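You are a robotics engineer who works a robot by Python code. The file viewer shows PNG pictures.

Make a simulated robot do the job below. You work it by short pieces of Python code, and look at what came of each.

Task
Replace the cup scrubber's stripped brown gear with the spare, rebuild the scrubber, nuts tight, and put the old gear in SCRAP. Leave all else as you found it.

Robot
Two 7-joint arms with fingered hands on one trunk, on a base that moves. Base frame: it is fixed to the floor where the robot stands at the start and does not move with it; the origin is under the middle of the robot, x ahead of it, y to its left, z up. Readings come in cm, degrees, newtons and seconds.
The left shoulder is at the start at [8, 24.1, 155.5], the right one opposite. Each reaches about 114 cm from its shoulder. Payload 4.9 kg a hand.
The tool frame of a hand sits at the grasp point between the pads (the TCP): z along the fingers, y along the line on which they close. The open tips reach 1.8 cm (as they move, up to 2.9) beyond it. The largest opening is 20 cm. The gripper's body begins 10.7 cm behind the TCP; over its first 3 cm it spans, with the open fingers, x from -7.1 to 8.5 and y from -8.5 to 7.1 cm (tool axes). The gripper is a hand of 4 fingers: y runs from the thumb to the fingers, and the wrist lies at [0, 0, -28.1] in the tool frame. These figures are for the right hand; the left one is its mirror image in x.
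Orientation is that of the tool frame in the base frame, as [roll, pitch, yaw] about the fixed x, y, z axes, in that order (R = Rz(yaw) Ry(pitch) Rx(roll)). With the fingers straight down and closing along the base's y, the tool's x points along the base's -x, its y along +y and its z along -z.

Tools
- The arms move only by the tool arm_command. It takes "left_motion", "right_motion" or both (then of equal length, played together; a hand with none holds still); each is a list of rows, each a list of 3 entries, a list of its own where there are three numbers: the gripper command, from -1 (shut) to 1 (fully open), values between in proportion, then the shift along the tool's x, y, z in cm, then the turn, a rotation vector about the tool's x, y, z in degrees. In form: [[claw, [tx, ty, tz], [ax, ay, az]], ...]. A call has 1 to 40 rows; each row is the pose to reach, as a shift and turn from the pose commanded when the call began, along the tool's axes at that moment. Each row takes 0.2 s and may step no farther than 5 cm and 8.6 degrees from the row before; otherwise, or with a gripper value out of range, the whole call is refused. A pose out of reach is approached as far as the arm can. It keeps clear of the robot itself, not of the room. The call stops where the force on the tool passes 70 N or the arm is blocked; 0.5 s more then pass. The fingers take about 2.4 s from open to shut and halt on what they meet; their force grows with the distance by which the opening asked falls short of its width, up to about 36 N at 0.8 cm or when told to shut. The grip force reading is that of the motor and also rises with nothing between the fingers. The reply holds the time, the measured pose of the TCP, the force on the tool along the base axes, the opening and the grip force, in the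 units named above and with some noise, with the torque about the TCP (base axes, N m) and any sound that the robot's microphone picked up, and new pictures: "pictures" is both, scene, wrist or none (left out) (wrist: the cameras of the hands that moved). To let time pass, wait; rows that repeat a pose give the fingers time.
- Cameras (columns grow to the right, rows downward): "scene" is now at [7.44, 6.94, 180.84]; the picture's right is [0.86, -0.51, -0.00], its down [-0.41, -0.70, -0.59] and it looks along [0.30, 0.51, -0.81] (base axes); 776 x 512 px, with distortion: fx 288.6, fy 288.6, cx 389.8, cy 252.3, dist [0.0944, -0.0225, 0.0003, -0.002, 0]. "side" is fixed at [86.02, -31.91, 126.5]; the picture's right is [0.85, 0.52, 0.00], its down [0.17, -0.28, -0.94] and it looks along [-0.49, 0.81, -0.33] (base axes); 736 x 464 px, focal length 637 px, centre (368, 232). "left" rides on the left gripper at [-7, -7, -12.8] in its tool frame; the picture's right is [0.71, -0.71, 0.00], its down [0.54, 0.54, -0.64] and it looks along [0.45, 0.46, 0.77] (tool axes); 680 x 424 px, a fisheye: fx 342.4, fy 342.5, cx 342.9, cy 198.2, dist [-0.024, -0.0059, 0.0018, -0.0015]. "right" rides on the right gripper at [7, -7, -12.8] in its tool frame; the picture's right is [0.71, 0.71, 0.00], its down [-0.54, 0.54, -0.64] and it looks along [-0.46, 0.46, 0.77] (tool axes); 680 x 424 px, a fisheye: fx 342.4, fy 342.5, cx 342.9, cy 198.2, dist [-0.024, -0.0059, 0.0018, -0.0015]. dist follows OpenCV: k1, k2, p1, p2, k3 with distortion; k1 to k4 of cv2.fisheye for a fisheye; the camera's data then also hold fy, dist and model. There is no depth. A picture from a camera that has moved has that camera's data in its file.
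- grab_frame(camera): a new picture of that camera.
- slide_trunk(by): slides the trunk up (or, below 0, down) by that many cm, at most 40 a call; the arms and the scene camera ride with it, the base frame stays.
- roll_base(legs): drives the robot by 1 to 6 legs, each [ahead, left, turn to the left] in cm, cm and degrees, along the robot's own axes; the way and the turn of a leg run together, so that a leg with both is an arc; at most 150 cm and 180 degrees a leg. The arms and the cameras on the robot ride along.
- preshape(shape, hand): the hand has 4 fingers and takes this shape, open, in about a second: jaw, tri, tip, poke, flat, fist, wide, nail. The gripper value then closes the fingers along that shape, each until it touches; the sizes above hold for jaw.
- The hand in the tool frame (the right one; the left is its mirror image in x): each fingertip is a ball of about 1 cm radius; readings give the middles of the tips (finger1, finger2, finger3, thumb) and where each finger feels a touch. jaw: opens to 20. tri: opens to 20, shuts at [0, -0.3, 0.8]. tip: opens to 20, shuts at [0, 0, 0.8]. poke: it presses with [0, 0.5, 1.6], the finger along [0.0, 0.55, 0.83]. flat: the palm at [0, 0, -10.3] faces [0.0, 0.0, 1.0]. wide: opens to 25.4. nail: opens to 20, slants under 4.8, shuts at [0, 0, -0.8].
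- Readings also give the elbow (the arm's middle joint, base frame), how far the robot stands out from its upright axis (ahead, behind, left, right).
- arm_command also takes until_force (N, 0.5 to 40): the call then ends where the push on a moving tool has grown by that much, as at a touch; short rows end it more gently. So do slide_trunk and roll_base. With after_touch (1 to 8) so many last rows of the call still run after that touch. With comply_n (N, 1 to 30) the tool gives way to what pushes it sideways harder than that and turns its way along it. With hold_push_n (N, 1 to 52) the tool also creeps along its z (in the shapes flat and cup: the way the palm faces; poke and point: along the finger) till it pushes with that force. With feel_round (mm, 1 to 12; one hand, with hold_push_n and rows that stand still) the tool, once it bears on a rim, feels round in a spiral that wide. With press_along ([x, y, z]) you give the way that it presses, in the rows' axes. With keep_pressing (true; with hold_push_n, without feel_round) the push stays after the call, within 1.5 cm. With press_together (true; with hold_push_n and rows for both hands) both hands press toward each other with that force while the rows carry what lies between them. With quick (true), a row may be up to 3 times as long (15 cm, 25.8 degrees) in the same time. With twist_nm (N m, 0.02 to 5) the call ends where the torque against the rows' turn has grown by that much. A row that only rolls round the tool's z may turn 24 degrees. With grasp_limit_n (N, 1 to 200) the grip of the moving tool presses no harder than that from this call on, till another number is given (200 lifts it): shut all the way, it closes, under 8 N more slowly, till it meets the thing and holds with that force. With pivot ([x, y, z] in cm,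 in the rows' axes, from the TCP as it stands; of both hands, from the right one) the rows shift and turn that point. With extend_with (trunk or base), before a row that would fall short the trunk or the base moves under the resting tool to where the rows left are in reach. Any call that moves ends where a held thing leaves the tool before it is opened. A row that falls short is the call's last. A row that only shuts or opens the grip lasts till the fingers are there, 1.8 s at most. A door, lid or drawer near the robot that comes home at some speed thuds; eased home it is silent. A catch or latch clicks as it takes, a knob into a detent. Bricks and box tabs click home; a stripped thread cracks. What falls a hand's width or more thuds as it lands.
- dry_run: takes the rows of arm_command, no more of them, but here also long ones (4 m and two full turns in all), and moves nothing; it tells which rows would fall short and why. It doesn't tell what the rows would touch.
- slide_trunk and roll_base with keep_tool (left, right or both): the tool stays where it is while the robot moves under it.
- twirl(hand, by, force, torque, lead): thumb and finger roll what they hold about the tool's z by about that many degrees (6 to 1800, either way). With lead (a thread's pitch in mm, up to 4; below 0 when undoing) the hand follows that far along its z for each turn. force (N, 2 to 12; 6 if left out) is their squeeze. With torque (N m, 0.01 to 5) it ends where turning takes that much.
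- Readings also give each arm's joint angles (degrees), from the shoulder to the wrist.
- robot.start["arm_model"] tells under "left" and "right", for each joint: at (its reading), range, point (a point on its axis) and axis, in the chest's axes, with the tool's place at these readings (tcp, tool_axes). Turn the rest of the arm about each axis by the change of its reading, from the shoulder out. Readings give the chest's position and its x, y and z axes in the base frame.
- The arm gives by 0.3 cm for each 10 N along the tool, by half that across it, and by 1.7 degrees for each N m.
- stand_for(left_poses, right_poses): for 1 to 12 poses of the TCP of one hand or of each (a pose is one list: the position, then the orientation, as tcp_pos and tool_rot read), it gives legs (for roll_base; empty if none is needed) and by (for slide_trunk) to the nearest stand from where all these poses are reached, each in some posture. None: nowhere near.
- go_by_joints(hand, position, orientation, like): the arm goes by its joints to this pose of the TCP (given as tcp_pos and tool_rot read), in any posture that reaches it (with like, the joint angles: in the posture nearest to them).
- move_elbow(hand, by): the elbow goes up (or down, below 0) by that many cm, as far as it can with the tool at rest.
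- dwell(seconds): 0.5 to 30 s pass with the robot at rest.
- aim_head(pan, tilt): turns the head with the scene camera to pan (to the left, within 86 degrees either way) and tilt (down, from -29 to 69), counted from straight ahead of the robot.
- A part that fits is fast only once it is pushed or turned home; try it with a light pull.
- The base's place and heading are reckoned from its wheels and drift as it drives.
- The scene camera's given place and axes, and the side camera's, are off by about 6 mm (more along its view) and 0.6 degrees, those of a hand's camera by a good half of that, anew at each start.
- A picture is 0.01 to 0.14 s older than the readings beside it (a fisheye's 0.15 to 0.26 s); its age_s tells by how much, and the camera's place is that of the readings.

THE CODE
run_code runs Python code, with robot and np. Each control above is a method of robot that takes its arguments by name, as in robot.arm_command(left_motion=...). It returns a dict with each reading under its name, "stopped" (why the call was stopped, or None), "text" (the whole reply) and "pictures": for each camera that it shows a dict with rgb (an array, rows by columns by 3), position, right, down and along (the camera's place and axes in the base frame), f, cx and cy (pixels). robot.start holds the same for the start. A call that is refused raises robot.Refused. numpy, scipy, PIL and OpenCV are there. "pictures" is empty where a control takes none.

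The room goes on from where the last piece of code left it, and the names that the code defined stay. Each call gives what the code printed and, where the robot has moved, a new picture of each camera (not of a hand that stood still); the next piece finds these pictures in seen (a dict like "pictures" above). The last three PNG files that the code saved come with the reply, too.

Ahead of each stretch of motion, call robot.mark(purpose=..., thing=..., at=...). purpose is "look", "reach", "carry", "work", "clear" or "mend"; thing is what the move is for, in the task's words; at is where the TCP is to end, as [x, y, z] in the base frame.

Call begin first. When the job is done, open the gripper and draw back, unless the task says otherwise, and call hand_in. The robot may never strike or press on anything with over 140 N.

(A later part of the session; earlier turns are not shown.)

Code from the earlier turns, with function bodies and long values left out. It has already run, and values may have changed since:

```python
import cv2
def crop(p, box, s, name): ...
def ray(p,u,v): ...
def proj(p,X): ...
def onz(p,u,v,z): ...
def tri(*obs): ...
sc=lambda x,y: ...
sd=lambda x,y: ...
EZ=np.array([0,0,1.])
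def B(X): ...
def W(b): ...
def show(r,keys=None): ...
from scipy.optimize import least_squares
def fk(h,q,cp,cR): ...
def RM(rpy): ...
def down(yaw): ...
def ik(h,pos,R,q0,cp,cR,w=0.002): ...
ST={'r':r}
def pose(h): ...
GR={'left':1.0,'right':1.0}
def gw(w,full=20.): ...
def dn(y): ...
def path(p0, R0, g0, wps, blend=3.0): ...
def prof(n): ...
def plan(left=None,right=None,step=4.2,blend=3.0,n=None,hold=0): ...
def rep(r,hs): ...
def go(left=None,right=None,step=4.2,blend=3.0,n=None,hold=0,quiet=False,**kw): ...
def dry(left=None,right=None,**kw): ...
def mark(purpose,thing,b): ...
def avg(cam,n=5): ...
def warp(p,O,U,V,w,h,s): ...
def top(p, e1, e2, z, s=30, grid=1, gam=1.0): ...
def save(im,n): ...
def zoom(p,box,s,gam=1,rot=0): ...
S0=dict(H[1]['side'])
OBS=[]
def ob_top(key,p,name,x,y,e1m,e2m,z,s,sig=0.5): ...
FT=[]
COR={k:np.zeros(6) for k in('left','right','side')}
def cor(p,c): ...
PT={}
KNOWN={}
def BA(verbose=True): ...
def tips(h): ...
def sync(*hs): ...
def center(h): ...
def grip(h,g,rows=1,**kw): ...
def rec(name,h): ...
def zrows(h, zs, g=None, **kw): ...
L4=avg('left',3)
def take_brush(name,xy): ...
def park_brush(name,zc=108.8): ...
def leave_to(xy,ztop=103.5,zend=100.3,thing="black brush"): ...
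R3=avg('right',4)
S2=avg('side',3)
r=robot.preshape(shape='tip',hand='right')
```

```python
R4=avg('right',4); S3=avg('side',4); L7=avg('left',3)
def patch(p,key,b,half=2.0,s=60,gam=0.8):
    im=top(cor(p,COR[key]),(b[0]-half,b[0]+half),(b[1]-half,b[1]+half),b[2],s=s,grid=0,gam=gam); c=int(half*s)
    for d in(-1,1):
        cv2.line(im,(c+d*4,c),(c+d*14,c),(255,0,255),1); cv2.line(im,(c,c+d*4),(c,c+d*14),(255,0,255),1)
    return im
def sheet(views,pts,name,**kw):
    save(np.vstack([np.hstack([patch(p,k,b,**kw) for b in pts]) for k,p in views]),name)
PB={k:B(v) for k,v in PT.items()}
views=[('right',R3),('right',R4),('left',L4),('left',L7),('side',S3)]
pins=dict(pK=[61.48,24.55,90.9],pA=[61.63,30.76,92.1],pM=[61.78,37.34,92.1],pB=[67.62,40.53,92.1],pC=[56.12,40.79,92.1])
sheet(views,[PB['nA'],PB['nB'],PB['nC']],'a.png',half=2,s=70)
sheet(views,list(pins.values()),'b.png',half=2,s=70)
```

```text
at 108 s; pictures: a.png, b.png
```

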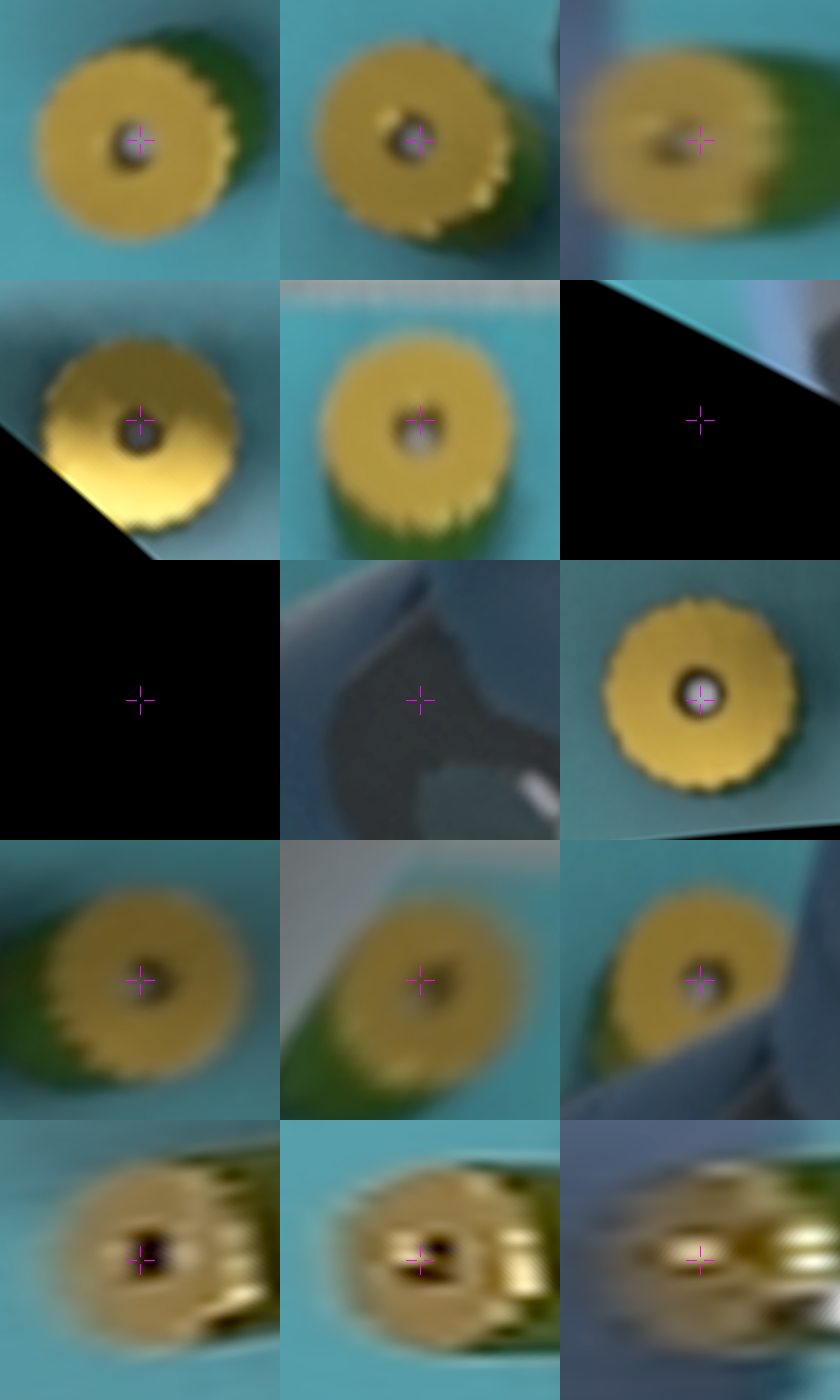

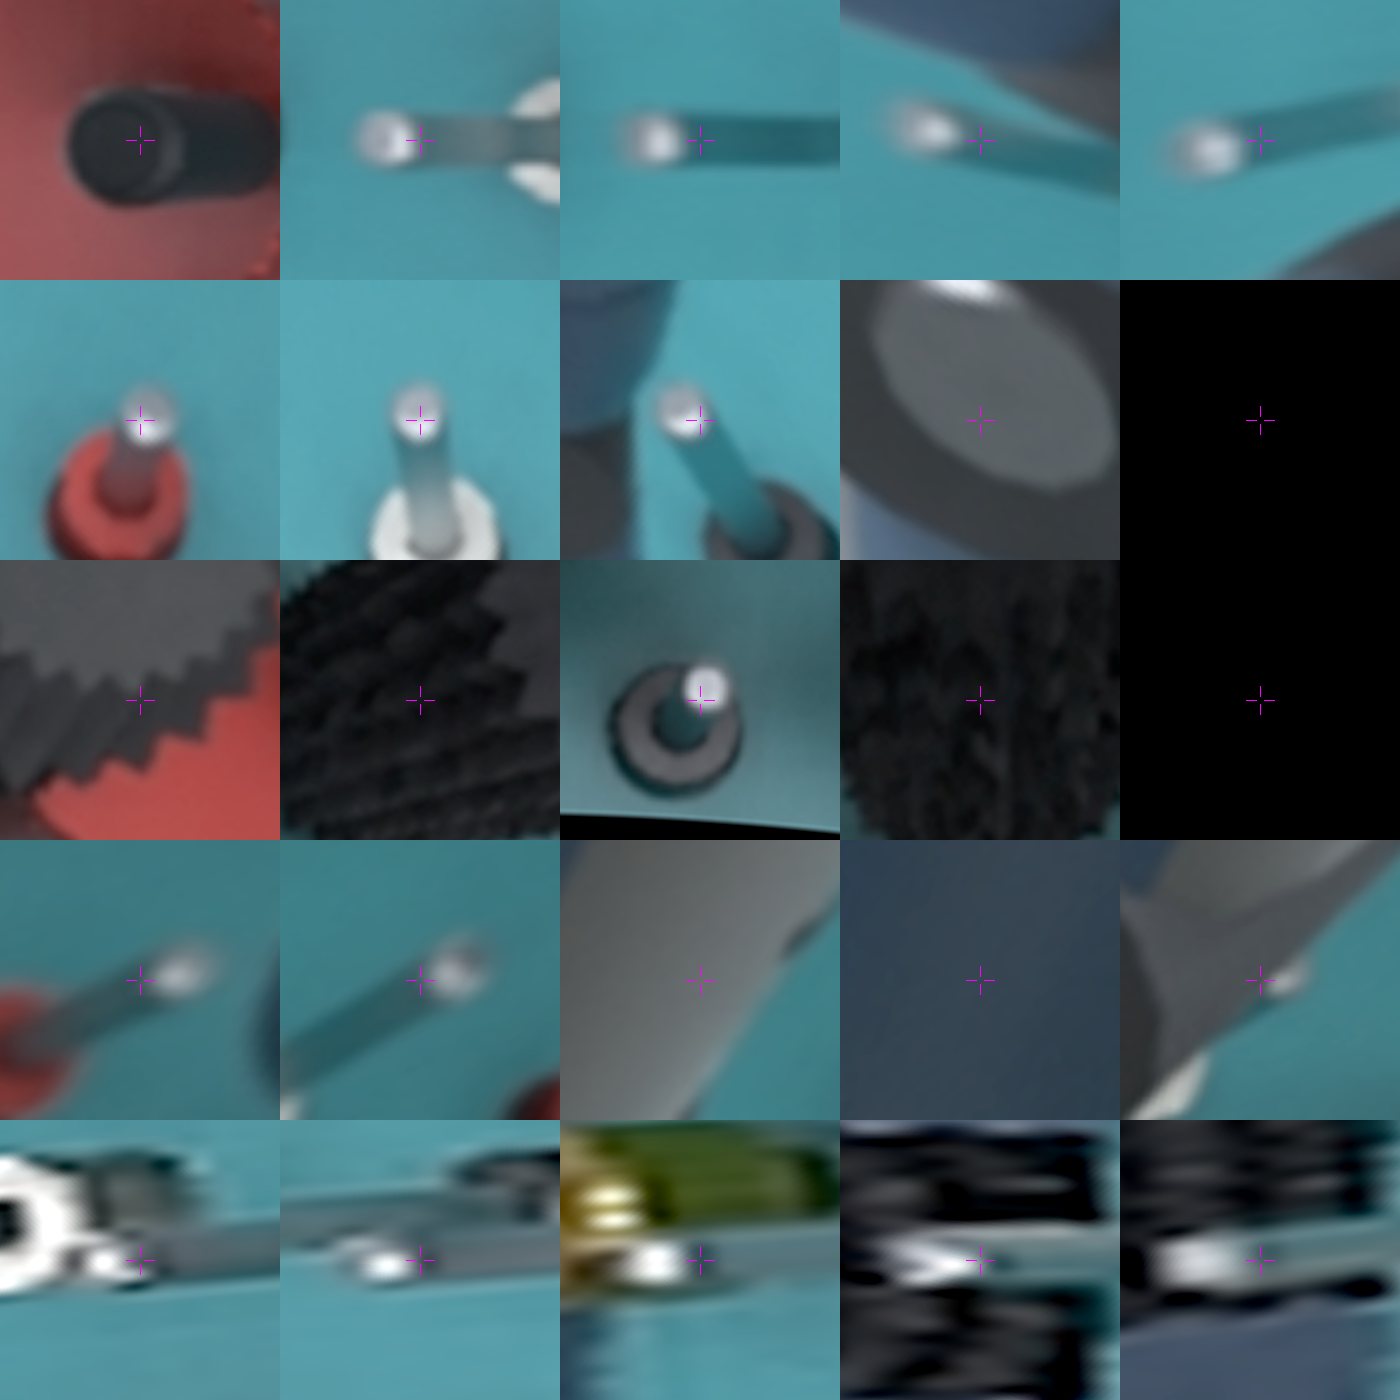

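```python
def ob_patch(key,p,name,b,x,y,half=2,s=70,sig=0.5):
    u,v=proj(cor(p,COR[key]),W([b[0]+half-y/s,b[1]+half-x/s,b[2]]))[0]; OBS.append((key,p,name,u,v,sig))
G={**PB,**pins}
for key,p,d in [('right',R3,dict(nA=(132,144),nB=(132,138),nC=(118,142),pA=(105,139),pM=(90,141),pB=(82,129),pC=(83,151))),
                ('right',R4,dict(nA=(139,153),nB=(138,148),pK=(148,133),pA=(138,131),pM=(122,130))),
                ('left',L4,dict(nC=(139,133),pM=(147,127))),
                ('left',L7,dict(nA=(149,144),nC=(146,143),pK=(187,130),pA=(182,128))),
                ('side',S0,dict(pA=(92,142),pM=(85,142),pB=(85,142),pC=(75,143)))]:
    for n,(x,y) in d.items(): ob_patch(key,p,n,G[n],x,y)
for n,b in dict(pB=(67.6,40.55),pC=(56.03,40.8),pA=(61.7,30.75),pK=(61.45,24.48)).items(): KNOWN[n]=(W([*b,92]),np.array([.12,.12,50]))
BA(); PB={k:B(v) for k,v in PT.items()}
def elev(p,key,b,half=2.5,z=(84,94),s=70,gam=0.8):
    q=cor(p,COR[key]); d=W([b[0],b[1],0])-q['position']; d[2]=0; d/=np.linalg.norm(d); U=np.cross(d,EZ)
    im=np.ascontiguousarray(warp(q,W([b[0],b[1],z[1]])-U*half,U,-EZ,2*half,z[1]-z[0],s)); im=(255*(im/255.)**gam).astype(np.uint8)
    for zz in np.arange(np.ceil(z[0]),z[1],0.5):
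        v=int((z[1]-zz)*s); cv2.line(im,(0,v),(10,v),(255,255,0),1); cv2.putText(im,'%g'%zz,(12,v+4),0,0.35,(255,255,0),1)
    cv2.line(im,(int(half*s),0),(int(half*s),12),(255,0,255),1)
    return im
save(np.hstack([elev(S3,'side',PB[n]) for n in('nA','nB','pB','spare')]),'a.png')
```

```text
left [-0.37  0.17 -0.07 -0.06  0.17  0.37]
right [ 0.01 -0.15  0.66 -0.06 -0.13  0.52]
side [-0.74  0.38  0.08 -0.04  0.55  0.51]
tip [ 0.37 -0.04] cost 21.6
BL [73.3  49.26 88.42] [0.08 0.09 0.18]
BR [72.55 17.83 88.42] [0.07 0.08 0.17]
FL [50.81 49.86 88.41] [0.12 0.15 0.18]
FR [50.07 18.41 88.41] [0.1  0.1  0.18]
bA [61.59 30.78 99.26] [0.06 0.07 0.17]
bB [67.59 40.53 99.26] [0.07 0.08 0.17]
bC [56.12 40.79 99.25] [0.06 0.06 0.17]
blue [ 61.74  37.33 103.29] [0.06 0.06 0.17]
crank [61.47 24.52 91.81] [0.06 0.07 0.17]
handle [61.42 22.63 94.78] [0.06 0.08 0.17]
nA [53.72 29.02 90.1 ] [0.05 0.05 0.17]
nB [69.38 28.64 90.1 ] [0.05 0.05 0.17]
nC [62.   46.16 90.1 ] [0.06 0.05 0.17]
pA [61.6  30.73 92.49] [0.04 0.05 0.17]
pB [67.56 40.57 92.45] [0.06 0.11 0.19]
pC [56.11 40.81 92.47] [0.08 0.11 0.19]
pK [61.43 24.51 91.29] [0.08 0.05 0.2 ]
pM [61.75 37.34 92.49] [0.05 0.06 0.17]
spare [54.8   7.23 88.08] [0.07 0.09 0.18]
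at 108 s; pictures: a.png
```

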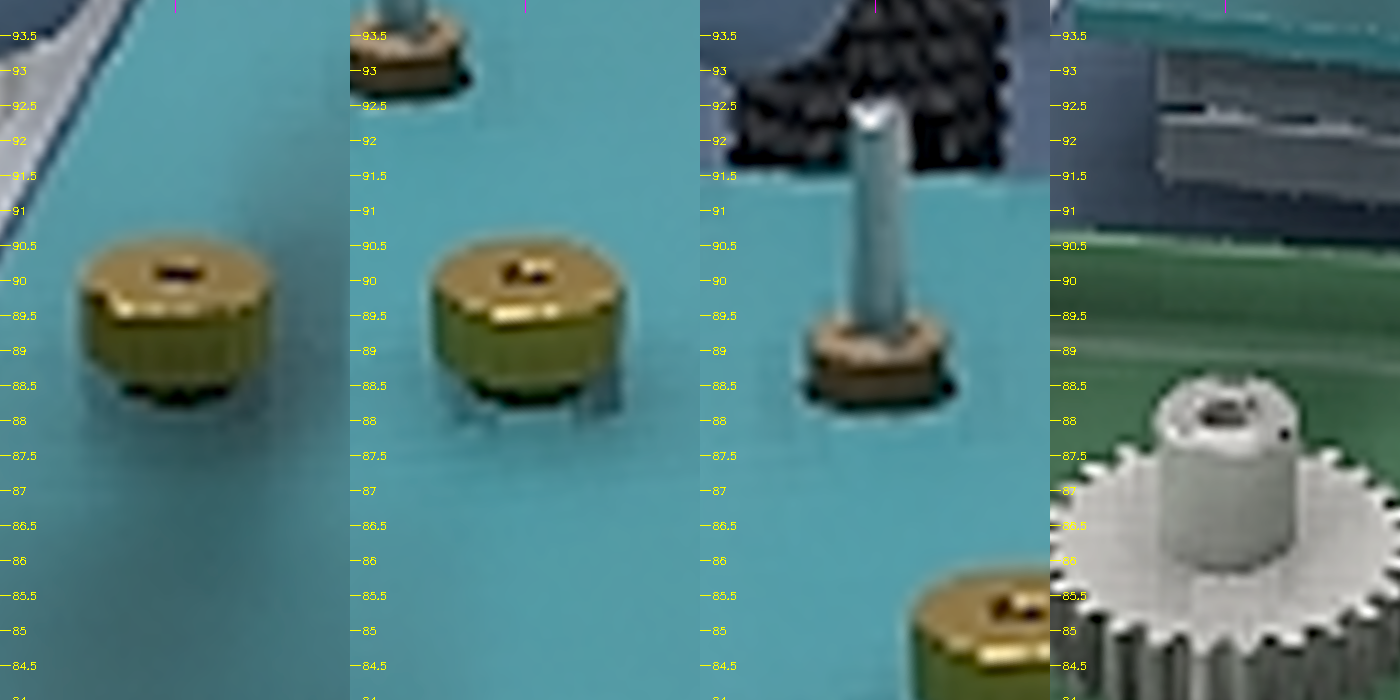

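```python
nA,nB,nC=PB['nA'],PB['nB'],PB['nC']
mark("reach","front nut",[nA[0],nA[1],90.4])
go(right=[(W([nA[0],nA[1],96]),dn(100),gw(6)),(W([nA[0],nA[1],91.3]),None,gw(4.4))],step=3,hold=1)
print(*tips('right'))
r=zrows('right',-np.arange(1,13)*0.12,until_force=2)
print(*tips('right'))
S4=avg('side',3); R5=avg('right',3)
save(np.hstack([elev(S4,'side',nA,half=6,z=(86,98),s=60),zoom(R5,(250,70,430,250),4)]),'a.png')
```

```text
t 110.6 stopped: None {"right joints allow a turn about the tool's z of": [140.0, -190.0]}
  right B [53.52 29.1  91.41] rot [179.8, 0.3, 121.5] F [ 0.54  0.   -0.4 ] T [ 0.02 -0.02 -0.01] w 5.11 gf 7.4 q [-28.0, -0.8, -6.9, 92.5, -0.5, -91.5, 24.1] {}
[[ 1.465e+01  1.000e-02 -1.290e+00]
 [-2.000e-02  3.400e+00  8.400e-01]
 [-1.457e+01 -1.100e-01 -1.420e+00]
 [-2.000e-02 -3.830e+00  7.500e-01]] [[50.93 43.52 92.62]
 [56.87 29.68 90.58]
 [55.98 14.75 92.91]
 [49.75 28.4  90.65]]
t 112.8 stopped: stopped in row 8 (right hand): the force on the tool changed by as much as was asked; the commanded pose now lies on the row's line, as far along as the tool got {"right joints allow a turn about the tool's z of": [140.0, -190.0], 'stopped in row 8 (right hand)': "the force on the tool changed by as much as was asked; the commanded pose now lies on the row's line, as far along as the tool got"}
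  right B [53.79 28.96 90.8 ] rot [179.9, 0.3, 121.5] F [-0.78 -0.34  2.3 ] T [-0.01  0.   -0.02] w 4.38 gf 0.0 q [-27.8, -0.5, -6.9, 91.2, -0.4, -90.5, 23.9] {'right_touch': [None, None, None, [0.25, -3.32, 1.99]]}
[[ 1.465e+01  1.000e-02 -1.290e+00]
 [-3.000e-02  3.080e+00  7.600e-01]
 [-1.463e+01  3.000e-02 -1.330e+00]
 [ 1.200e-01 -3.220e+00  8.100e-01]] [[51.21 43.38 92.01]
 [56.83 29.47 90.05]
 [56.41 14.57 92.21]
 [50.61 28.5  89.98]]
at 113 s; pictures: scene, right, side, a.png
```

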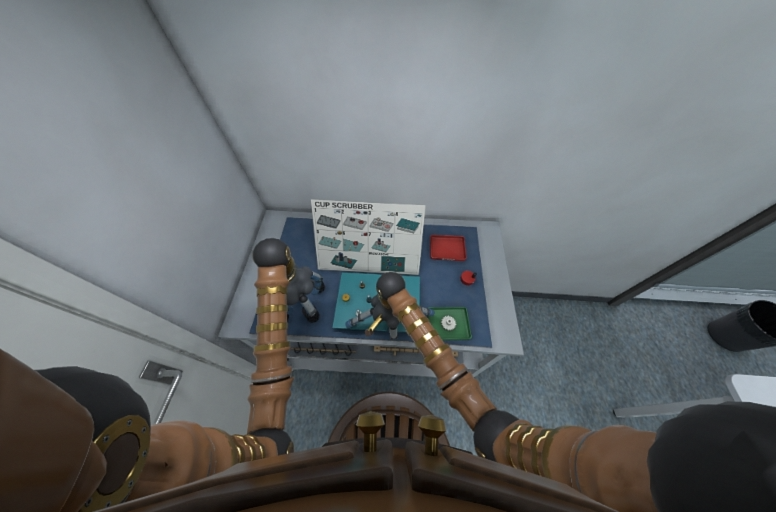

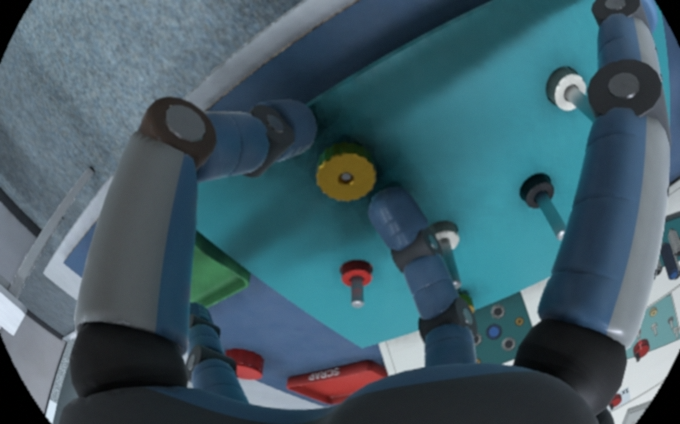

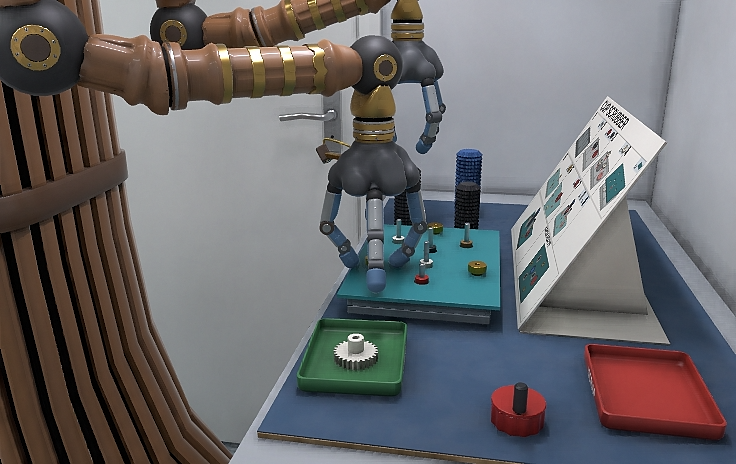

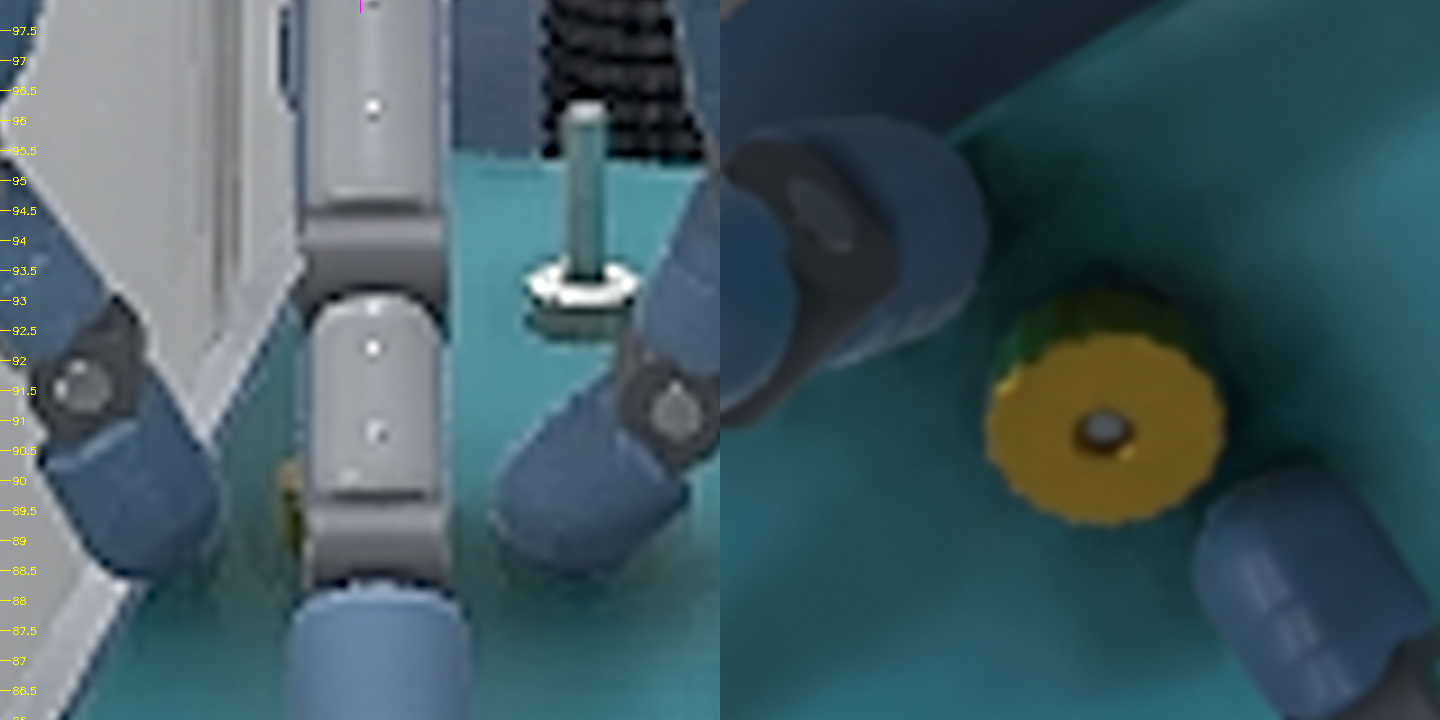

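```python
for n in('FL','FR','BL','BR'): KNOWN[n]=(W([60,30,88.77]),np.array([500,500,.08]))
FT=[(pp,t+np.array([0,0,0.25]),u,v) for pp,t,u,v in FT]
BA(); PB={k:B(v) for k,v in PT.items()}; nA,nB,nC=PB['nA'],PB['nB'],PB['nC']
def goldfit(p,key,b,rad=1.4,dbg=None):
    # centre of the nut's top face on the plane z=b[2], by its outline
    s=60;half=2.4; im=top(cor(p,COR[key]),(b[0]-half,b[0]+half),(b[1]-half,b[1]+half),b[2],s=s,grid=0).astype(float)
    f=cv2.GaussianBlur((im[...,0]-im[...,1]*0.85)/(im.sum(2)+30),(0,0),1.5)
    c=np.array([half*s,half*s]); R=rad*s
    for it in range(4):
        pts=[]
        for a_ in np.linspace(0,2*np.pi,90,endpoint=False):
            w=(0.55 if it==0 else 0.25)*s; rs=np.arange(R-w,R+w,0.5); xs=c[0]+rs*np.cos(a_); ys=c[1]+rs*np.sin(a_)
            v=cv2.remap(f.astype(np.float32),xs[None].astype(np.float32)-.5,ys[None].astype(np.float32)-.5,cv2.INTER_LINEAR)[0]
            g=-np.gradient(v); i=np.argmax(g)
            if 0<i<len(rs)-1 and v[0]>0.02: pts.append((xs[i],ys[i]))
        pts=np.array(pts)
        so=least_squares(lambda x:np.hypot(*(pts-x[:2]).T)-x[2],np.r_[c,R],loss='cauchy',f_scale=1.5); c=so.x[:2]; R=so.x[2]
    o=np.ascontiguousarray(im.astype(np.uint8)); cv2.circle(o,(int(c[0]*16),int(c[1]*16)),int(R*16),(255,0,255),1,cv2.LINE_AA,4)
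    if dbg is not None: dbg.append(o)
    return np.round([b[0]+half-c[1]/s,b[1]+half-c[0]/s,R/s],3)
D=[]
print(goldfit(R5,'right',nA,dbg=D),goldfit(R3,'right',nA,dbg=D),goldfit(R3,'right',nB,dbg=D),goldfit(R4,'right',nB,dbg=D),goldfit(L4,'left',nC,dbg=D))
save(np.hstack(D),'a.png')
```

```text
left [-0.36  0.36 -0.3  -0.08  0.16  0.37]
right [ 0.01  0.02  0.44 -0.11 -0.13  0.51]
side [-0.76  0.23  0.14  0.04  0.57  0.48]
tip [ 0.35 -0.54] cost 24.7
BL [73.29 49.24 88.76] [0.07 0.09 0.05]
BR [72.53 17.82 88.76] [0.07 0.08 0.05]
FL [50.82 49.83 88.76] [0.12 0.15 0.05]
FR [50.09 18.38 88.76] [0.1  0.1  0.05]
bA [61.59 30.78 99.56] [0.06 0.07 0.09]
bB [67.59 40.53 99.57] [0.07 0.08 0.09]
bC [56.12 40.79 99.56] [0.06 0.06 0.09]
blue [ 61.74  37.32 103.59] [0.06 0.06 0.1 ]
crank [61.47 24.52 92.12] [0.06 0.07 0.09]
handle [61.42 22.62 95.09] [0.06 0.08 0.1 ]
nA [53.73 29.02 90.41] [0.05 0.05 0.08]
nB [69.37 28.64 90.42] [0.05 0.05 0.08]
nC [62.   46.16 90.42] [0.06 0.05 0.08]
pA [61.6  30.73 92.8 ] [0.04 0.05 0.09]
pB [67.56 40.57 92.77] [0.06 0.11 0.11]
pC [56.11 40.81 92.79] [0.09 0.11 0.11]
pK [61.43 24.52 91.61] [0.08 0.05 0.13]
pM [61.75 37.34 92.8 ] [0.05 0.06 0.09]
spare [54.82  7.24 88.38] [0.07 0.09 0.12]
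[53.756 29.204  1.435] [53.693 29.043  1.418] [69.296 28.677  1.395] [69.207 28.626  1.439] [62.083 46.147  1.397]
Traceback (most recent call last):
  File "code31", line 24, in <module>
    save(np.hstack(D),'a.png')
         ~~~~~~~~~^^^
ValueError: all the input array dimensions except for the concatenation axis must match exactly, but along dimension 0, the array at index 0 has size 287 and the array at index 2 has size 288
at 113 s; pictures: none, as the robot has not moved
```

```python
def warp(p,O,U,V,w,h,s):
    uu,vv=np.meshgrid((np.arange(int(round(w*s)))+.5)/s,(np.arange(int(round(h*s)))+.5)/s)
    X=O+uu.reshape(-1,1)*U+vv.reshape(-1,1)*V
    m=proj(p,X).astype(np.float32).reshape(uu.shape+(2,))
    return cv2.remap(p['rgb'],m[...,0],m[...,1],cv2.INTER_CUBIC)
def twirl(h,**kw):
    r=robot.twirl(hand=h,**kw); ST['r']=r; sync(h); GR[h]=gw(r[h+'_width']); rep(r,[h]); print('  tips',r[h+'_fingertips'][1],r[h+'_fingertips'][3]); return r
mark("reach","front nut",[53.75,29.12,91.0])
go(right=[(W([53.75,29.12,91.02]),dn(100),gw(3.9))],n=2,hold=1)
R6=avg('right',3)
mark("work","front nut",[53.75,29.12,91.2])
r=twirl('right',by=-720,force=12,lead=-1.0)
print(r['text'][:600])
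R7=avg('right',3)
save(np.hstack([zoom(R6,(280,100,410,230),5),zoom(R7,(280,100,410,230),5)]),'a.png')
```

```text
t 113.9 stopped: None {"right joints allow a turn about the tool's z of": [140.0, -190.0]}
  right B [53.61 29.01 90.92] rot [179.9, -0.3, 121.5] F [0.  0.  0.5] T [0.02 0.03 0.  ] w 3.74 gf 0.0 q [-27.8, -0.6, -6.9, 91.5, 0.0, -90.6, 23.8] {}
t 199.3 stopped: None {'fingers rolled': -379.0, 'strokes': 10}
  right B [53.73 29.2  91.01] rot [-177.6, -2.0, 95.0] F [-0.01 -0.85  0.4 ] T [-0.02 -0.02 -0.01] w 5.38 gf 0.0 q [-21.3, -0.4, -11.7, 91.4, 2.9, -91.0, 48.6] {'right_mean force': [0.46, 0.42, 0.12]}
  tips [-0.16, 3.58, 0.84] [0.05, -3.63, 0.85]
time: 199.3
left_tcp_pos: [30.39, 74.21, 103.15]
left_tool_rot: [-180.0, -0.1, 66.2]
left_contact_force: [-0.6, -0.6, -0.2]
left_mean force: [-0.04, -0.06, 0.1]
left_ft_torque: [-0.04, -0.02, -0.01]
left_width: 6.97
left_grasp_force: 0.1
left_shape: jaw
left_fingertips: [[-4.37, 0.03, 0.8], [0.05, 4.47, 0.84], [4.5, 0.16, 0.76], [-0.02, -4.52, 0.78]]
left_joint angles: [7.1, -7.5, 2.3, 115.8, 0.2, -108.0, -53.8]
left_elbow: [-5.1, 53.65, 122.32]
right_tcp_pos: [39.45, 46.72, 91.01]
right_tool_rot: [-177.6, -2.0, 95.0]
right_contact_force: [0.3, -0.8, 0.4]
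right_mean force: [0.46, 0.42, 0.12]
r
at 199 s; pictures: scene, right, side, a.png
```

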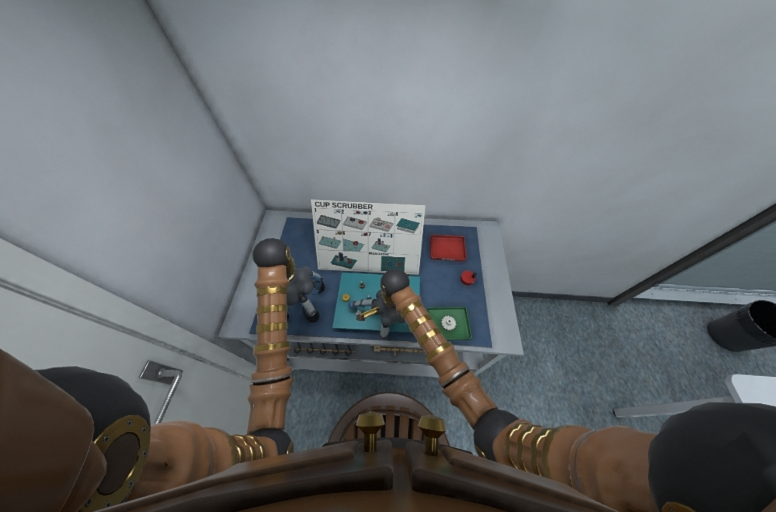

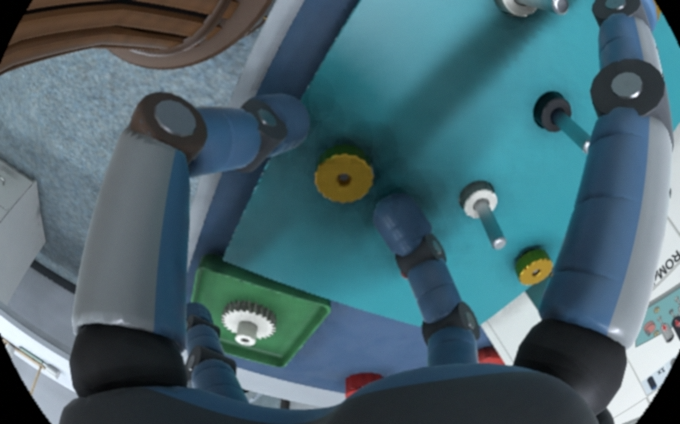

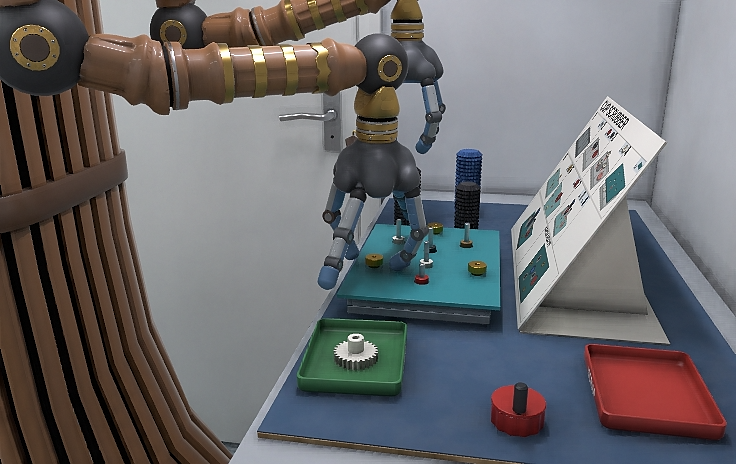

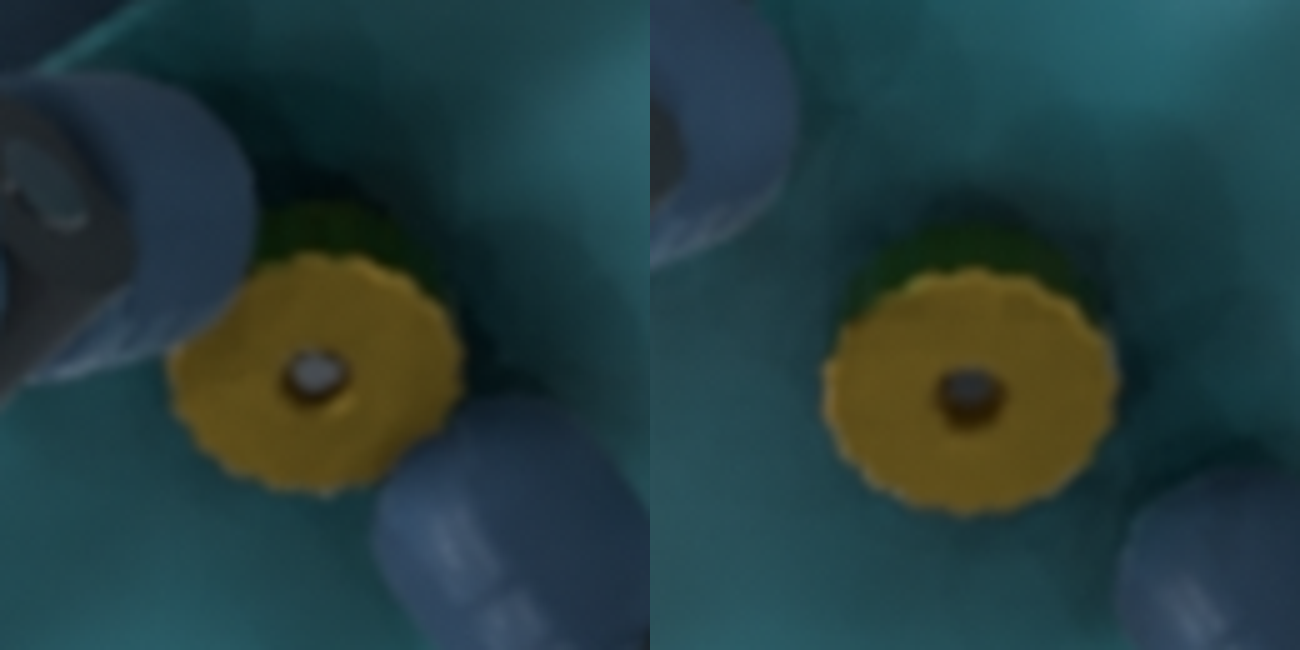

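```python
print(r['text'][600:])
S5=avg('side',4)
save(np.vstack([np.hstack([elev(p,'side',PB[n],z=(87,92),s=100) for n in('nA','nB','pK')]) for p in(S3,S5)]),'a.png')
D=[]
for z in(90.41,90.55,90.7): print(z,goldfit(R6,'right',[nA[0],nA[1],z],dbg=D),goldfit(R7,'right',[nA[0],nA[1],z],dbg=D))
print(goldfit(R7,'right',nB))
```

```text
ight_ft_torque: [-0.01, -0.02, -0.01]
right_width: 5.38
right_grasp_force: 0.0
right_shape: tip
right_fingertips: [[14.55, 0.03, -1.28], [-0.16, 3.58, 0.84], [-14.63, 0.03, -1.33], [0.05, -3.63, 0.85]]
right_joint angles: [-21.3, -0.4, -11.7, 91.4, 2.9, -91.0, 48.6]
right_elbow: [15.93, 12.32, 122.58]
trunk travel left (down, up): [-69.1, 14.9]
robot x, y, heading: [-2.37, 29.21, 20.9]
stands out: [54.1, 30.0, 38.2, 34.1]
chest position: [-1.94, 29.2, 167.27]
chest axes: [[0.9355, 0.3532, -0.0023], [-0.3532, 0.9355, -0.0007], [0.0019, 0.0015, 1.0]]
head pan, tilt: [3.0, 58.0]
fingers rolled: -379.0
strokes: 10
90.41 [53.594 29.203  1.427] [53.778 29.046  1.446]
90.55 [53.513 29.264  1.41 ] [53.735 29.13   1.43 ]
90.7 [53.419 29.326  1.392] [53.685 29.215  1.415]
[69.366 28.732  1.463]
at 199 s; pictures: a.png
```

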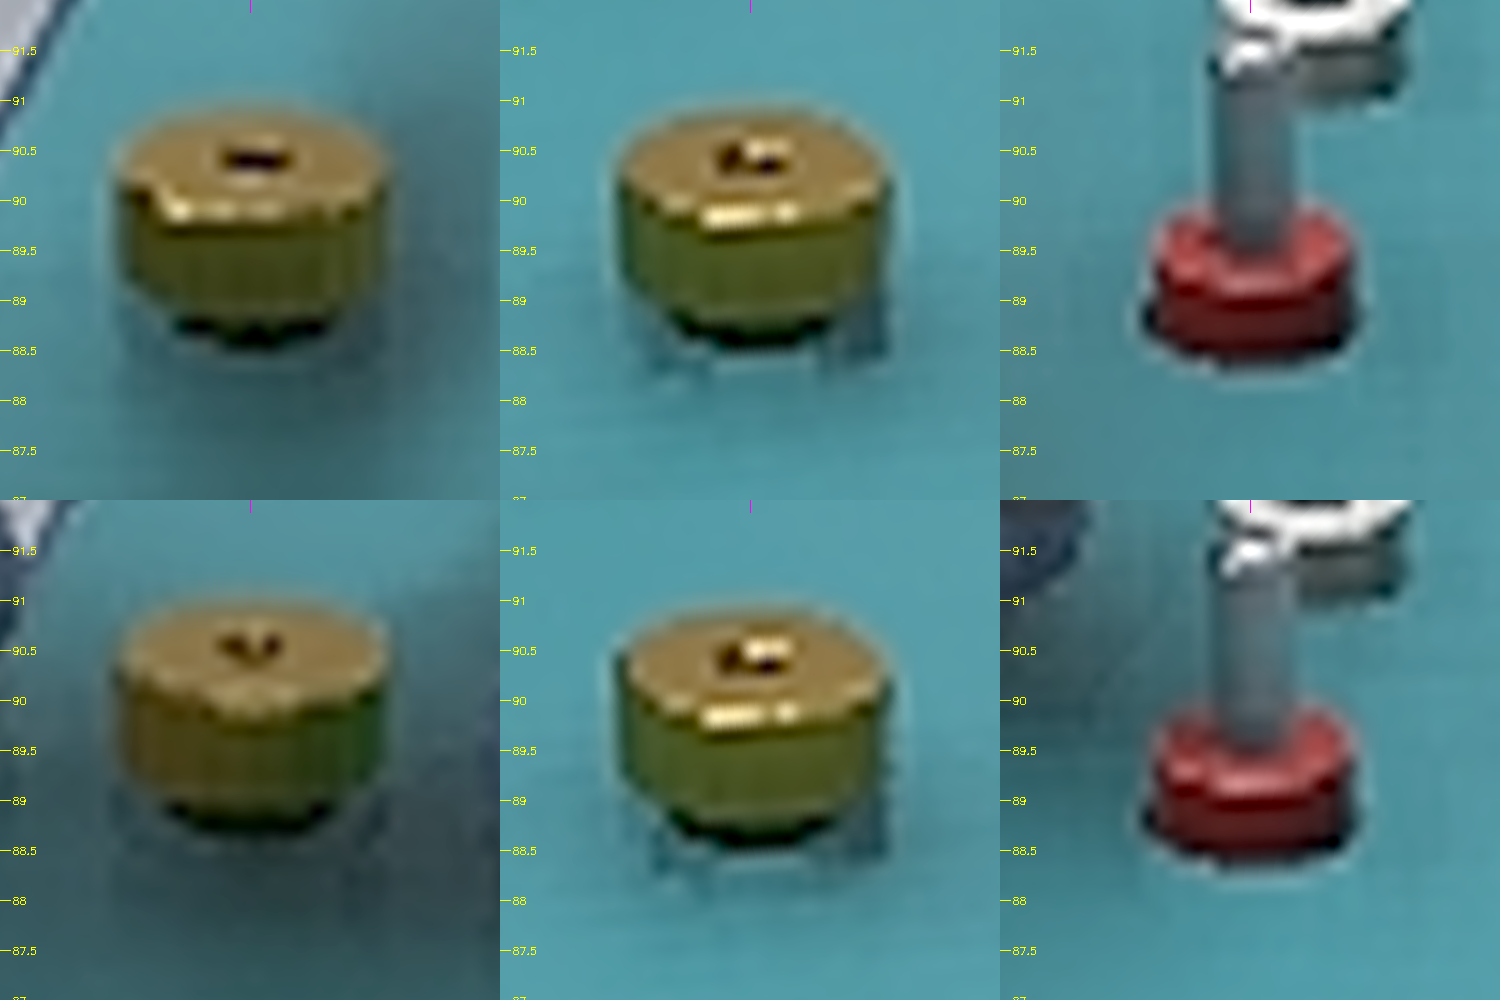

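```python
sync('right')
mark("mend","front nut",[53.73,29.08,96.5])
go(right=[(W([53.73,29.1,96.5]),dn(74),gw(8))],step=2.5)
r=robot.preshape(shape='jaw',hand='right'); ST['r']=r; GR['right']=1.0; sync('right')
mark("reach","front nut",[53.73,29.08,91.2])
go(right=[(W([53.73,29.08,96]),dn(-38),gw(4.6)),(W([53.73,29.08,91.2]),None,gw(4.2))],hold=2,blend=1.5)
R8=avg('right',3); print(goldfit(R8,'right',[nA[0],nA[1],90.53]),center('right'))
```

```text
t 200.7 stopped: None {"right joints allow a turn about the tool's z of": [120.0, -220.0]}
  right B [53.54 29.06 96.36] rot [-179.9, -0.1, 95.0] F [ 0.23 -0.52 -0.5 ] T [-0.02  0.02  0.01] w 8.1 gf 0.1 q [-22.0, -0.8, -12.6, 99.3, -0.1, -98.5, 50.2] {}
t 206.3 stopped: None {"right joints allow a turn about the tool's z of": [10.0, -330.0]}
  right B [53.89 29.03 91.27] rot [-179.9, -0.2, -16.3] F [ 0.84 -0.33 -0.5 ] T [-0.04 -0.01  0.01] w 4.21 gf 0.1 q [-21.1, -0.5, -13.5, 92.0, -0.3, -91.4, 161.6] {'right_mean force': [0.04, -0.06, -0.37]}
[53.836 28.964  1.416] (array([ 0.  , -0.06,  0.  ]), array([53.94, 29.07, 91.27]), np.float64(3.55), np.float64(3.72))
at 206 s; pictures: scene, right, side
```

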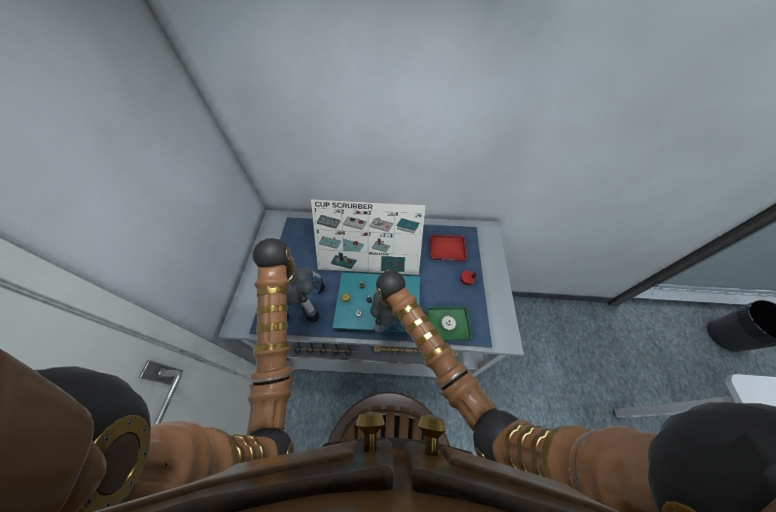

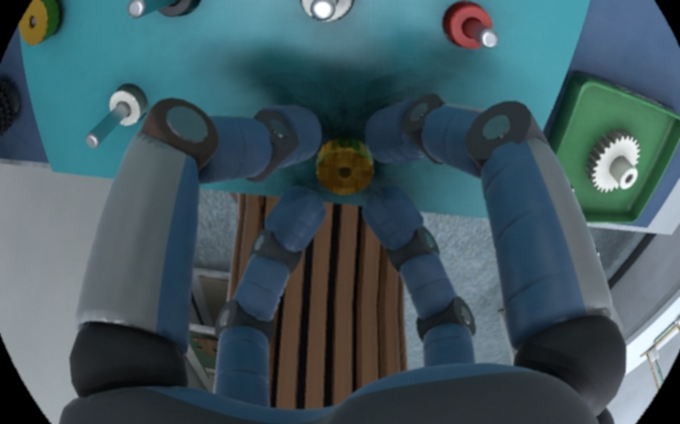

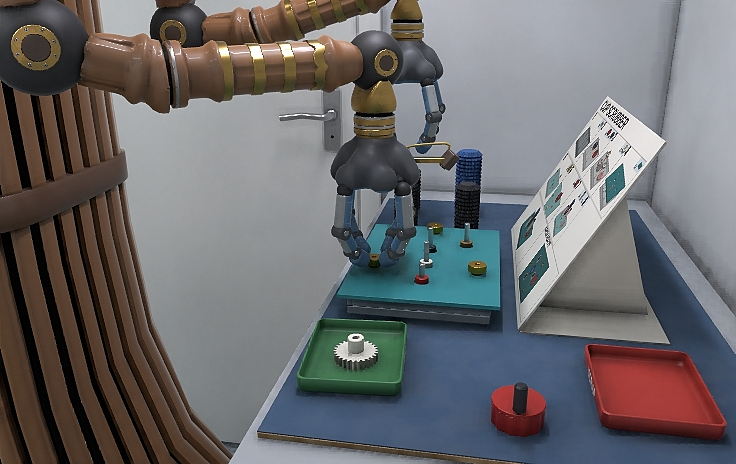

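```python
def spin(h,deg,g=None,dz=0.0,per=22.,hold=0,quiet=False,**kw):
    # deg about the tool's z (positive tightens), dz up
    g=GR[h] if g is None else g; n=1
    while prof(n)[1]*abs(deg)>per: n+=1
    u=list(prof(n)[0])+[1.0]*hold
    rows=[[g,[0,0,float(-dz*x)],[0,0,float(deg*x)]] for x in u]
    r=robot.arm_command(**{h+'_motion':rows},**kw); ST['r']=r; GR[h]=g; sync(h)
    if not quiet: rep(r,[h])
    return r
sync('right')
mark("work","front nut",[53.8,29.05,91.2])
r=grip('right',-1,rows=1,grasp_limit_n=14)
R9=avg('right',2)
r=spin('right',-165,hold=2); print(center('right'))
```

```text
t 207.6 stopped: None {"right joints allow a turn about the tool's z of": [10.0, -330.0]}
  right B [53.89 28.98 91.25] rot [-179.9, -0.2, -16.3] F [-0.34 -1.15  0.  ] T [-0.03  0.    0.01] w 2.51 gf 13.9 q [-21.1, -0.5, -13.5, 92.0, -0.3, -91.4, 161.6] {'right_mean force': [-0.32, -0.08, 0.44], 'right_touch': [[1.3, 0.04, 0.87], [-0.13, 1.44, 0.88], [-1.47, -0.04, 0.9], [0.03, -1.46, 0.98]]}
  centre [-0.1   0.04  0.  ] [53.79 29.01 91.25] 2.29 2.17
t 210.4 stopped: None {"right joints allow a turn about the tool's z of": [170.0, -160.0]}
  right B [53.74 29.24 91.72] rot [-179.8, 0.1, 149.1] F [-1.27 -0.79  8.1 ] T [-0.03  0.08 -0.03] w 2.35 gf 13.4 q [-21.0, -0.2, -13.8, 92.3, -0.2, -92.2, -3.5] {'right_mean force': [-1.48, -1.02, 9.23], 'right_touch': [[1.14, -0.04, 1.5], [0.14, 1.2, 1.6], [-1.36, -0.03, 1.53], [0.11, -1.42, 1.52]]}
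(array([-0.05,  0.05,  0.  ]), array([53.81, 29.22, 91.72]), np.float64(1.19), np.float64(0.89))
at 210 s; pictures: scene, right, side
```

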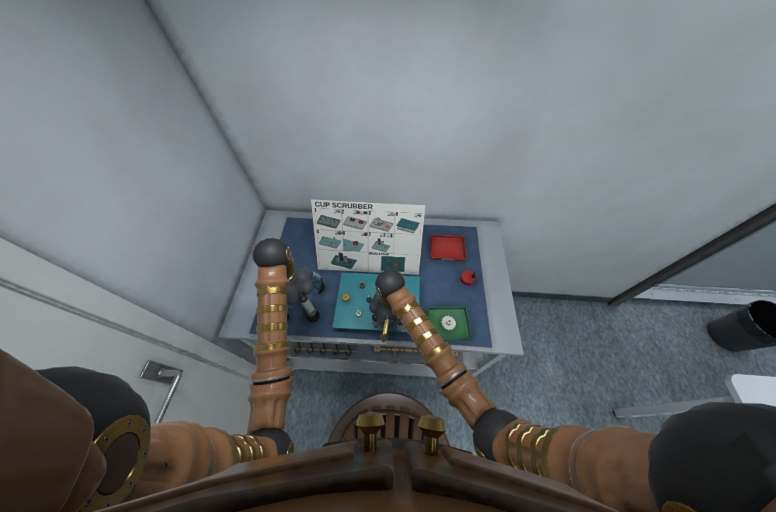

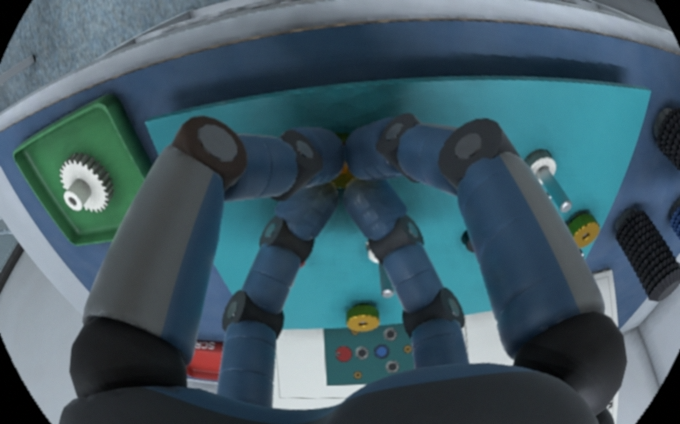

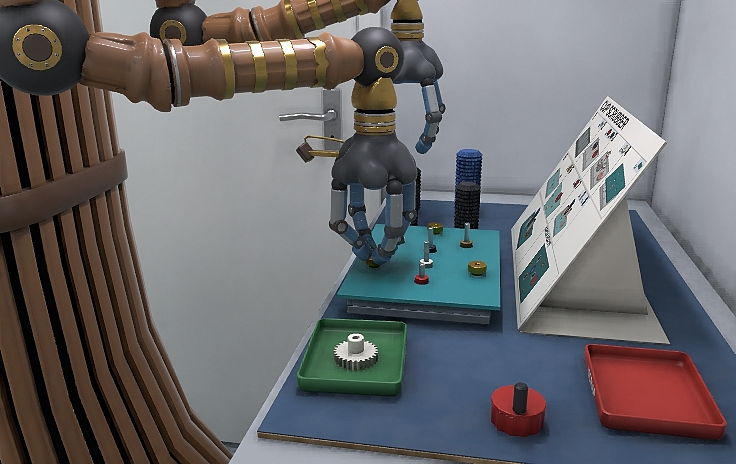

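```python
mark("mend","front nut",[53.78,29.1,91.2])
r=grip('right',gw(4.2),rows=2); sync('right')
S6=avg('side',4); R10=avg('right',3)
save(np.vstack([np.hstack([elev(p,'side',PB['nA'],z=(87,92),s=100) for p in(S3,S5,S6)]),np.hstack([zoom(p,(295,125,395,225),5) for p in(R8,R9,R10)])]),'a.png')
for z in(90.5,90.6): print(goldfit(R10,'right',[nA[0],nA[1],z]))
```

```text
t 212.1 stopped: None {"right joints allow a turn about the tool's z of": [170.0, -160.0]}
  right B [53.83 29.2  91.75] rot [-179.7, 0.1, 149.1] F [-1.41  0.23  0.1 ] T [-0.03 -0.03  0.04] w 4.25 gf 0.0 q [-21.0, -0.2, -13.8, 92.3, -0.2, -92.3, -3.4] {'right_mean force': [0.17, 0.3, -0.51]}
  centre [0.04 0.01 0.  ] [53.81 29.24 91.75] 4.17 4.15
[53.786 29.062  1.441]
[53.713 29.069  1.433]
at 212 s; pictures: scene, right, side, a.png
```

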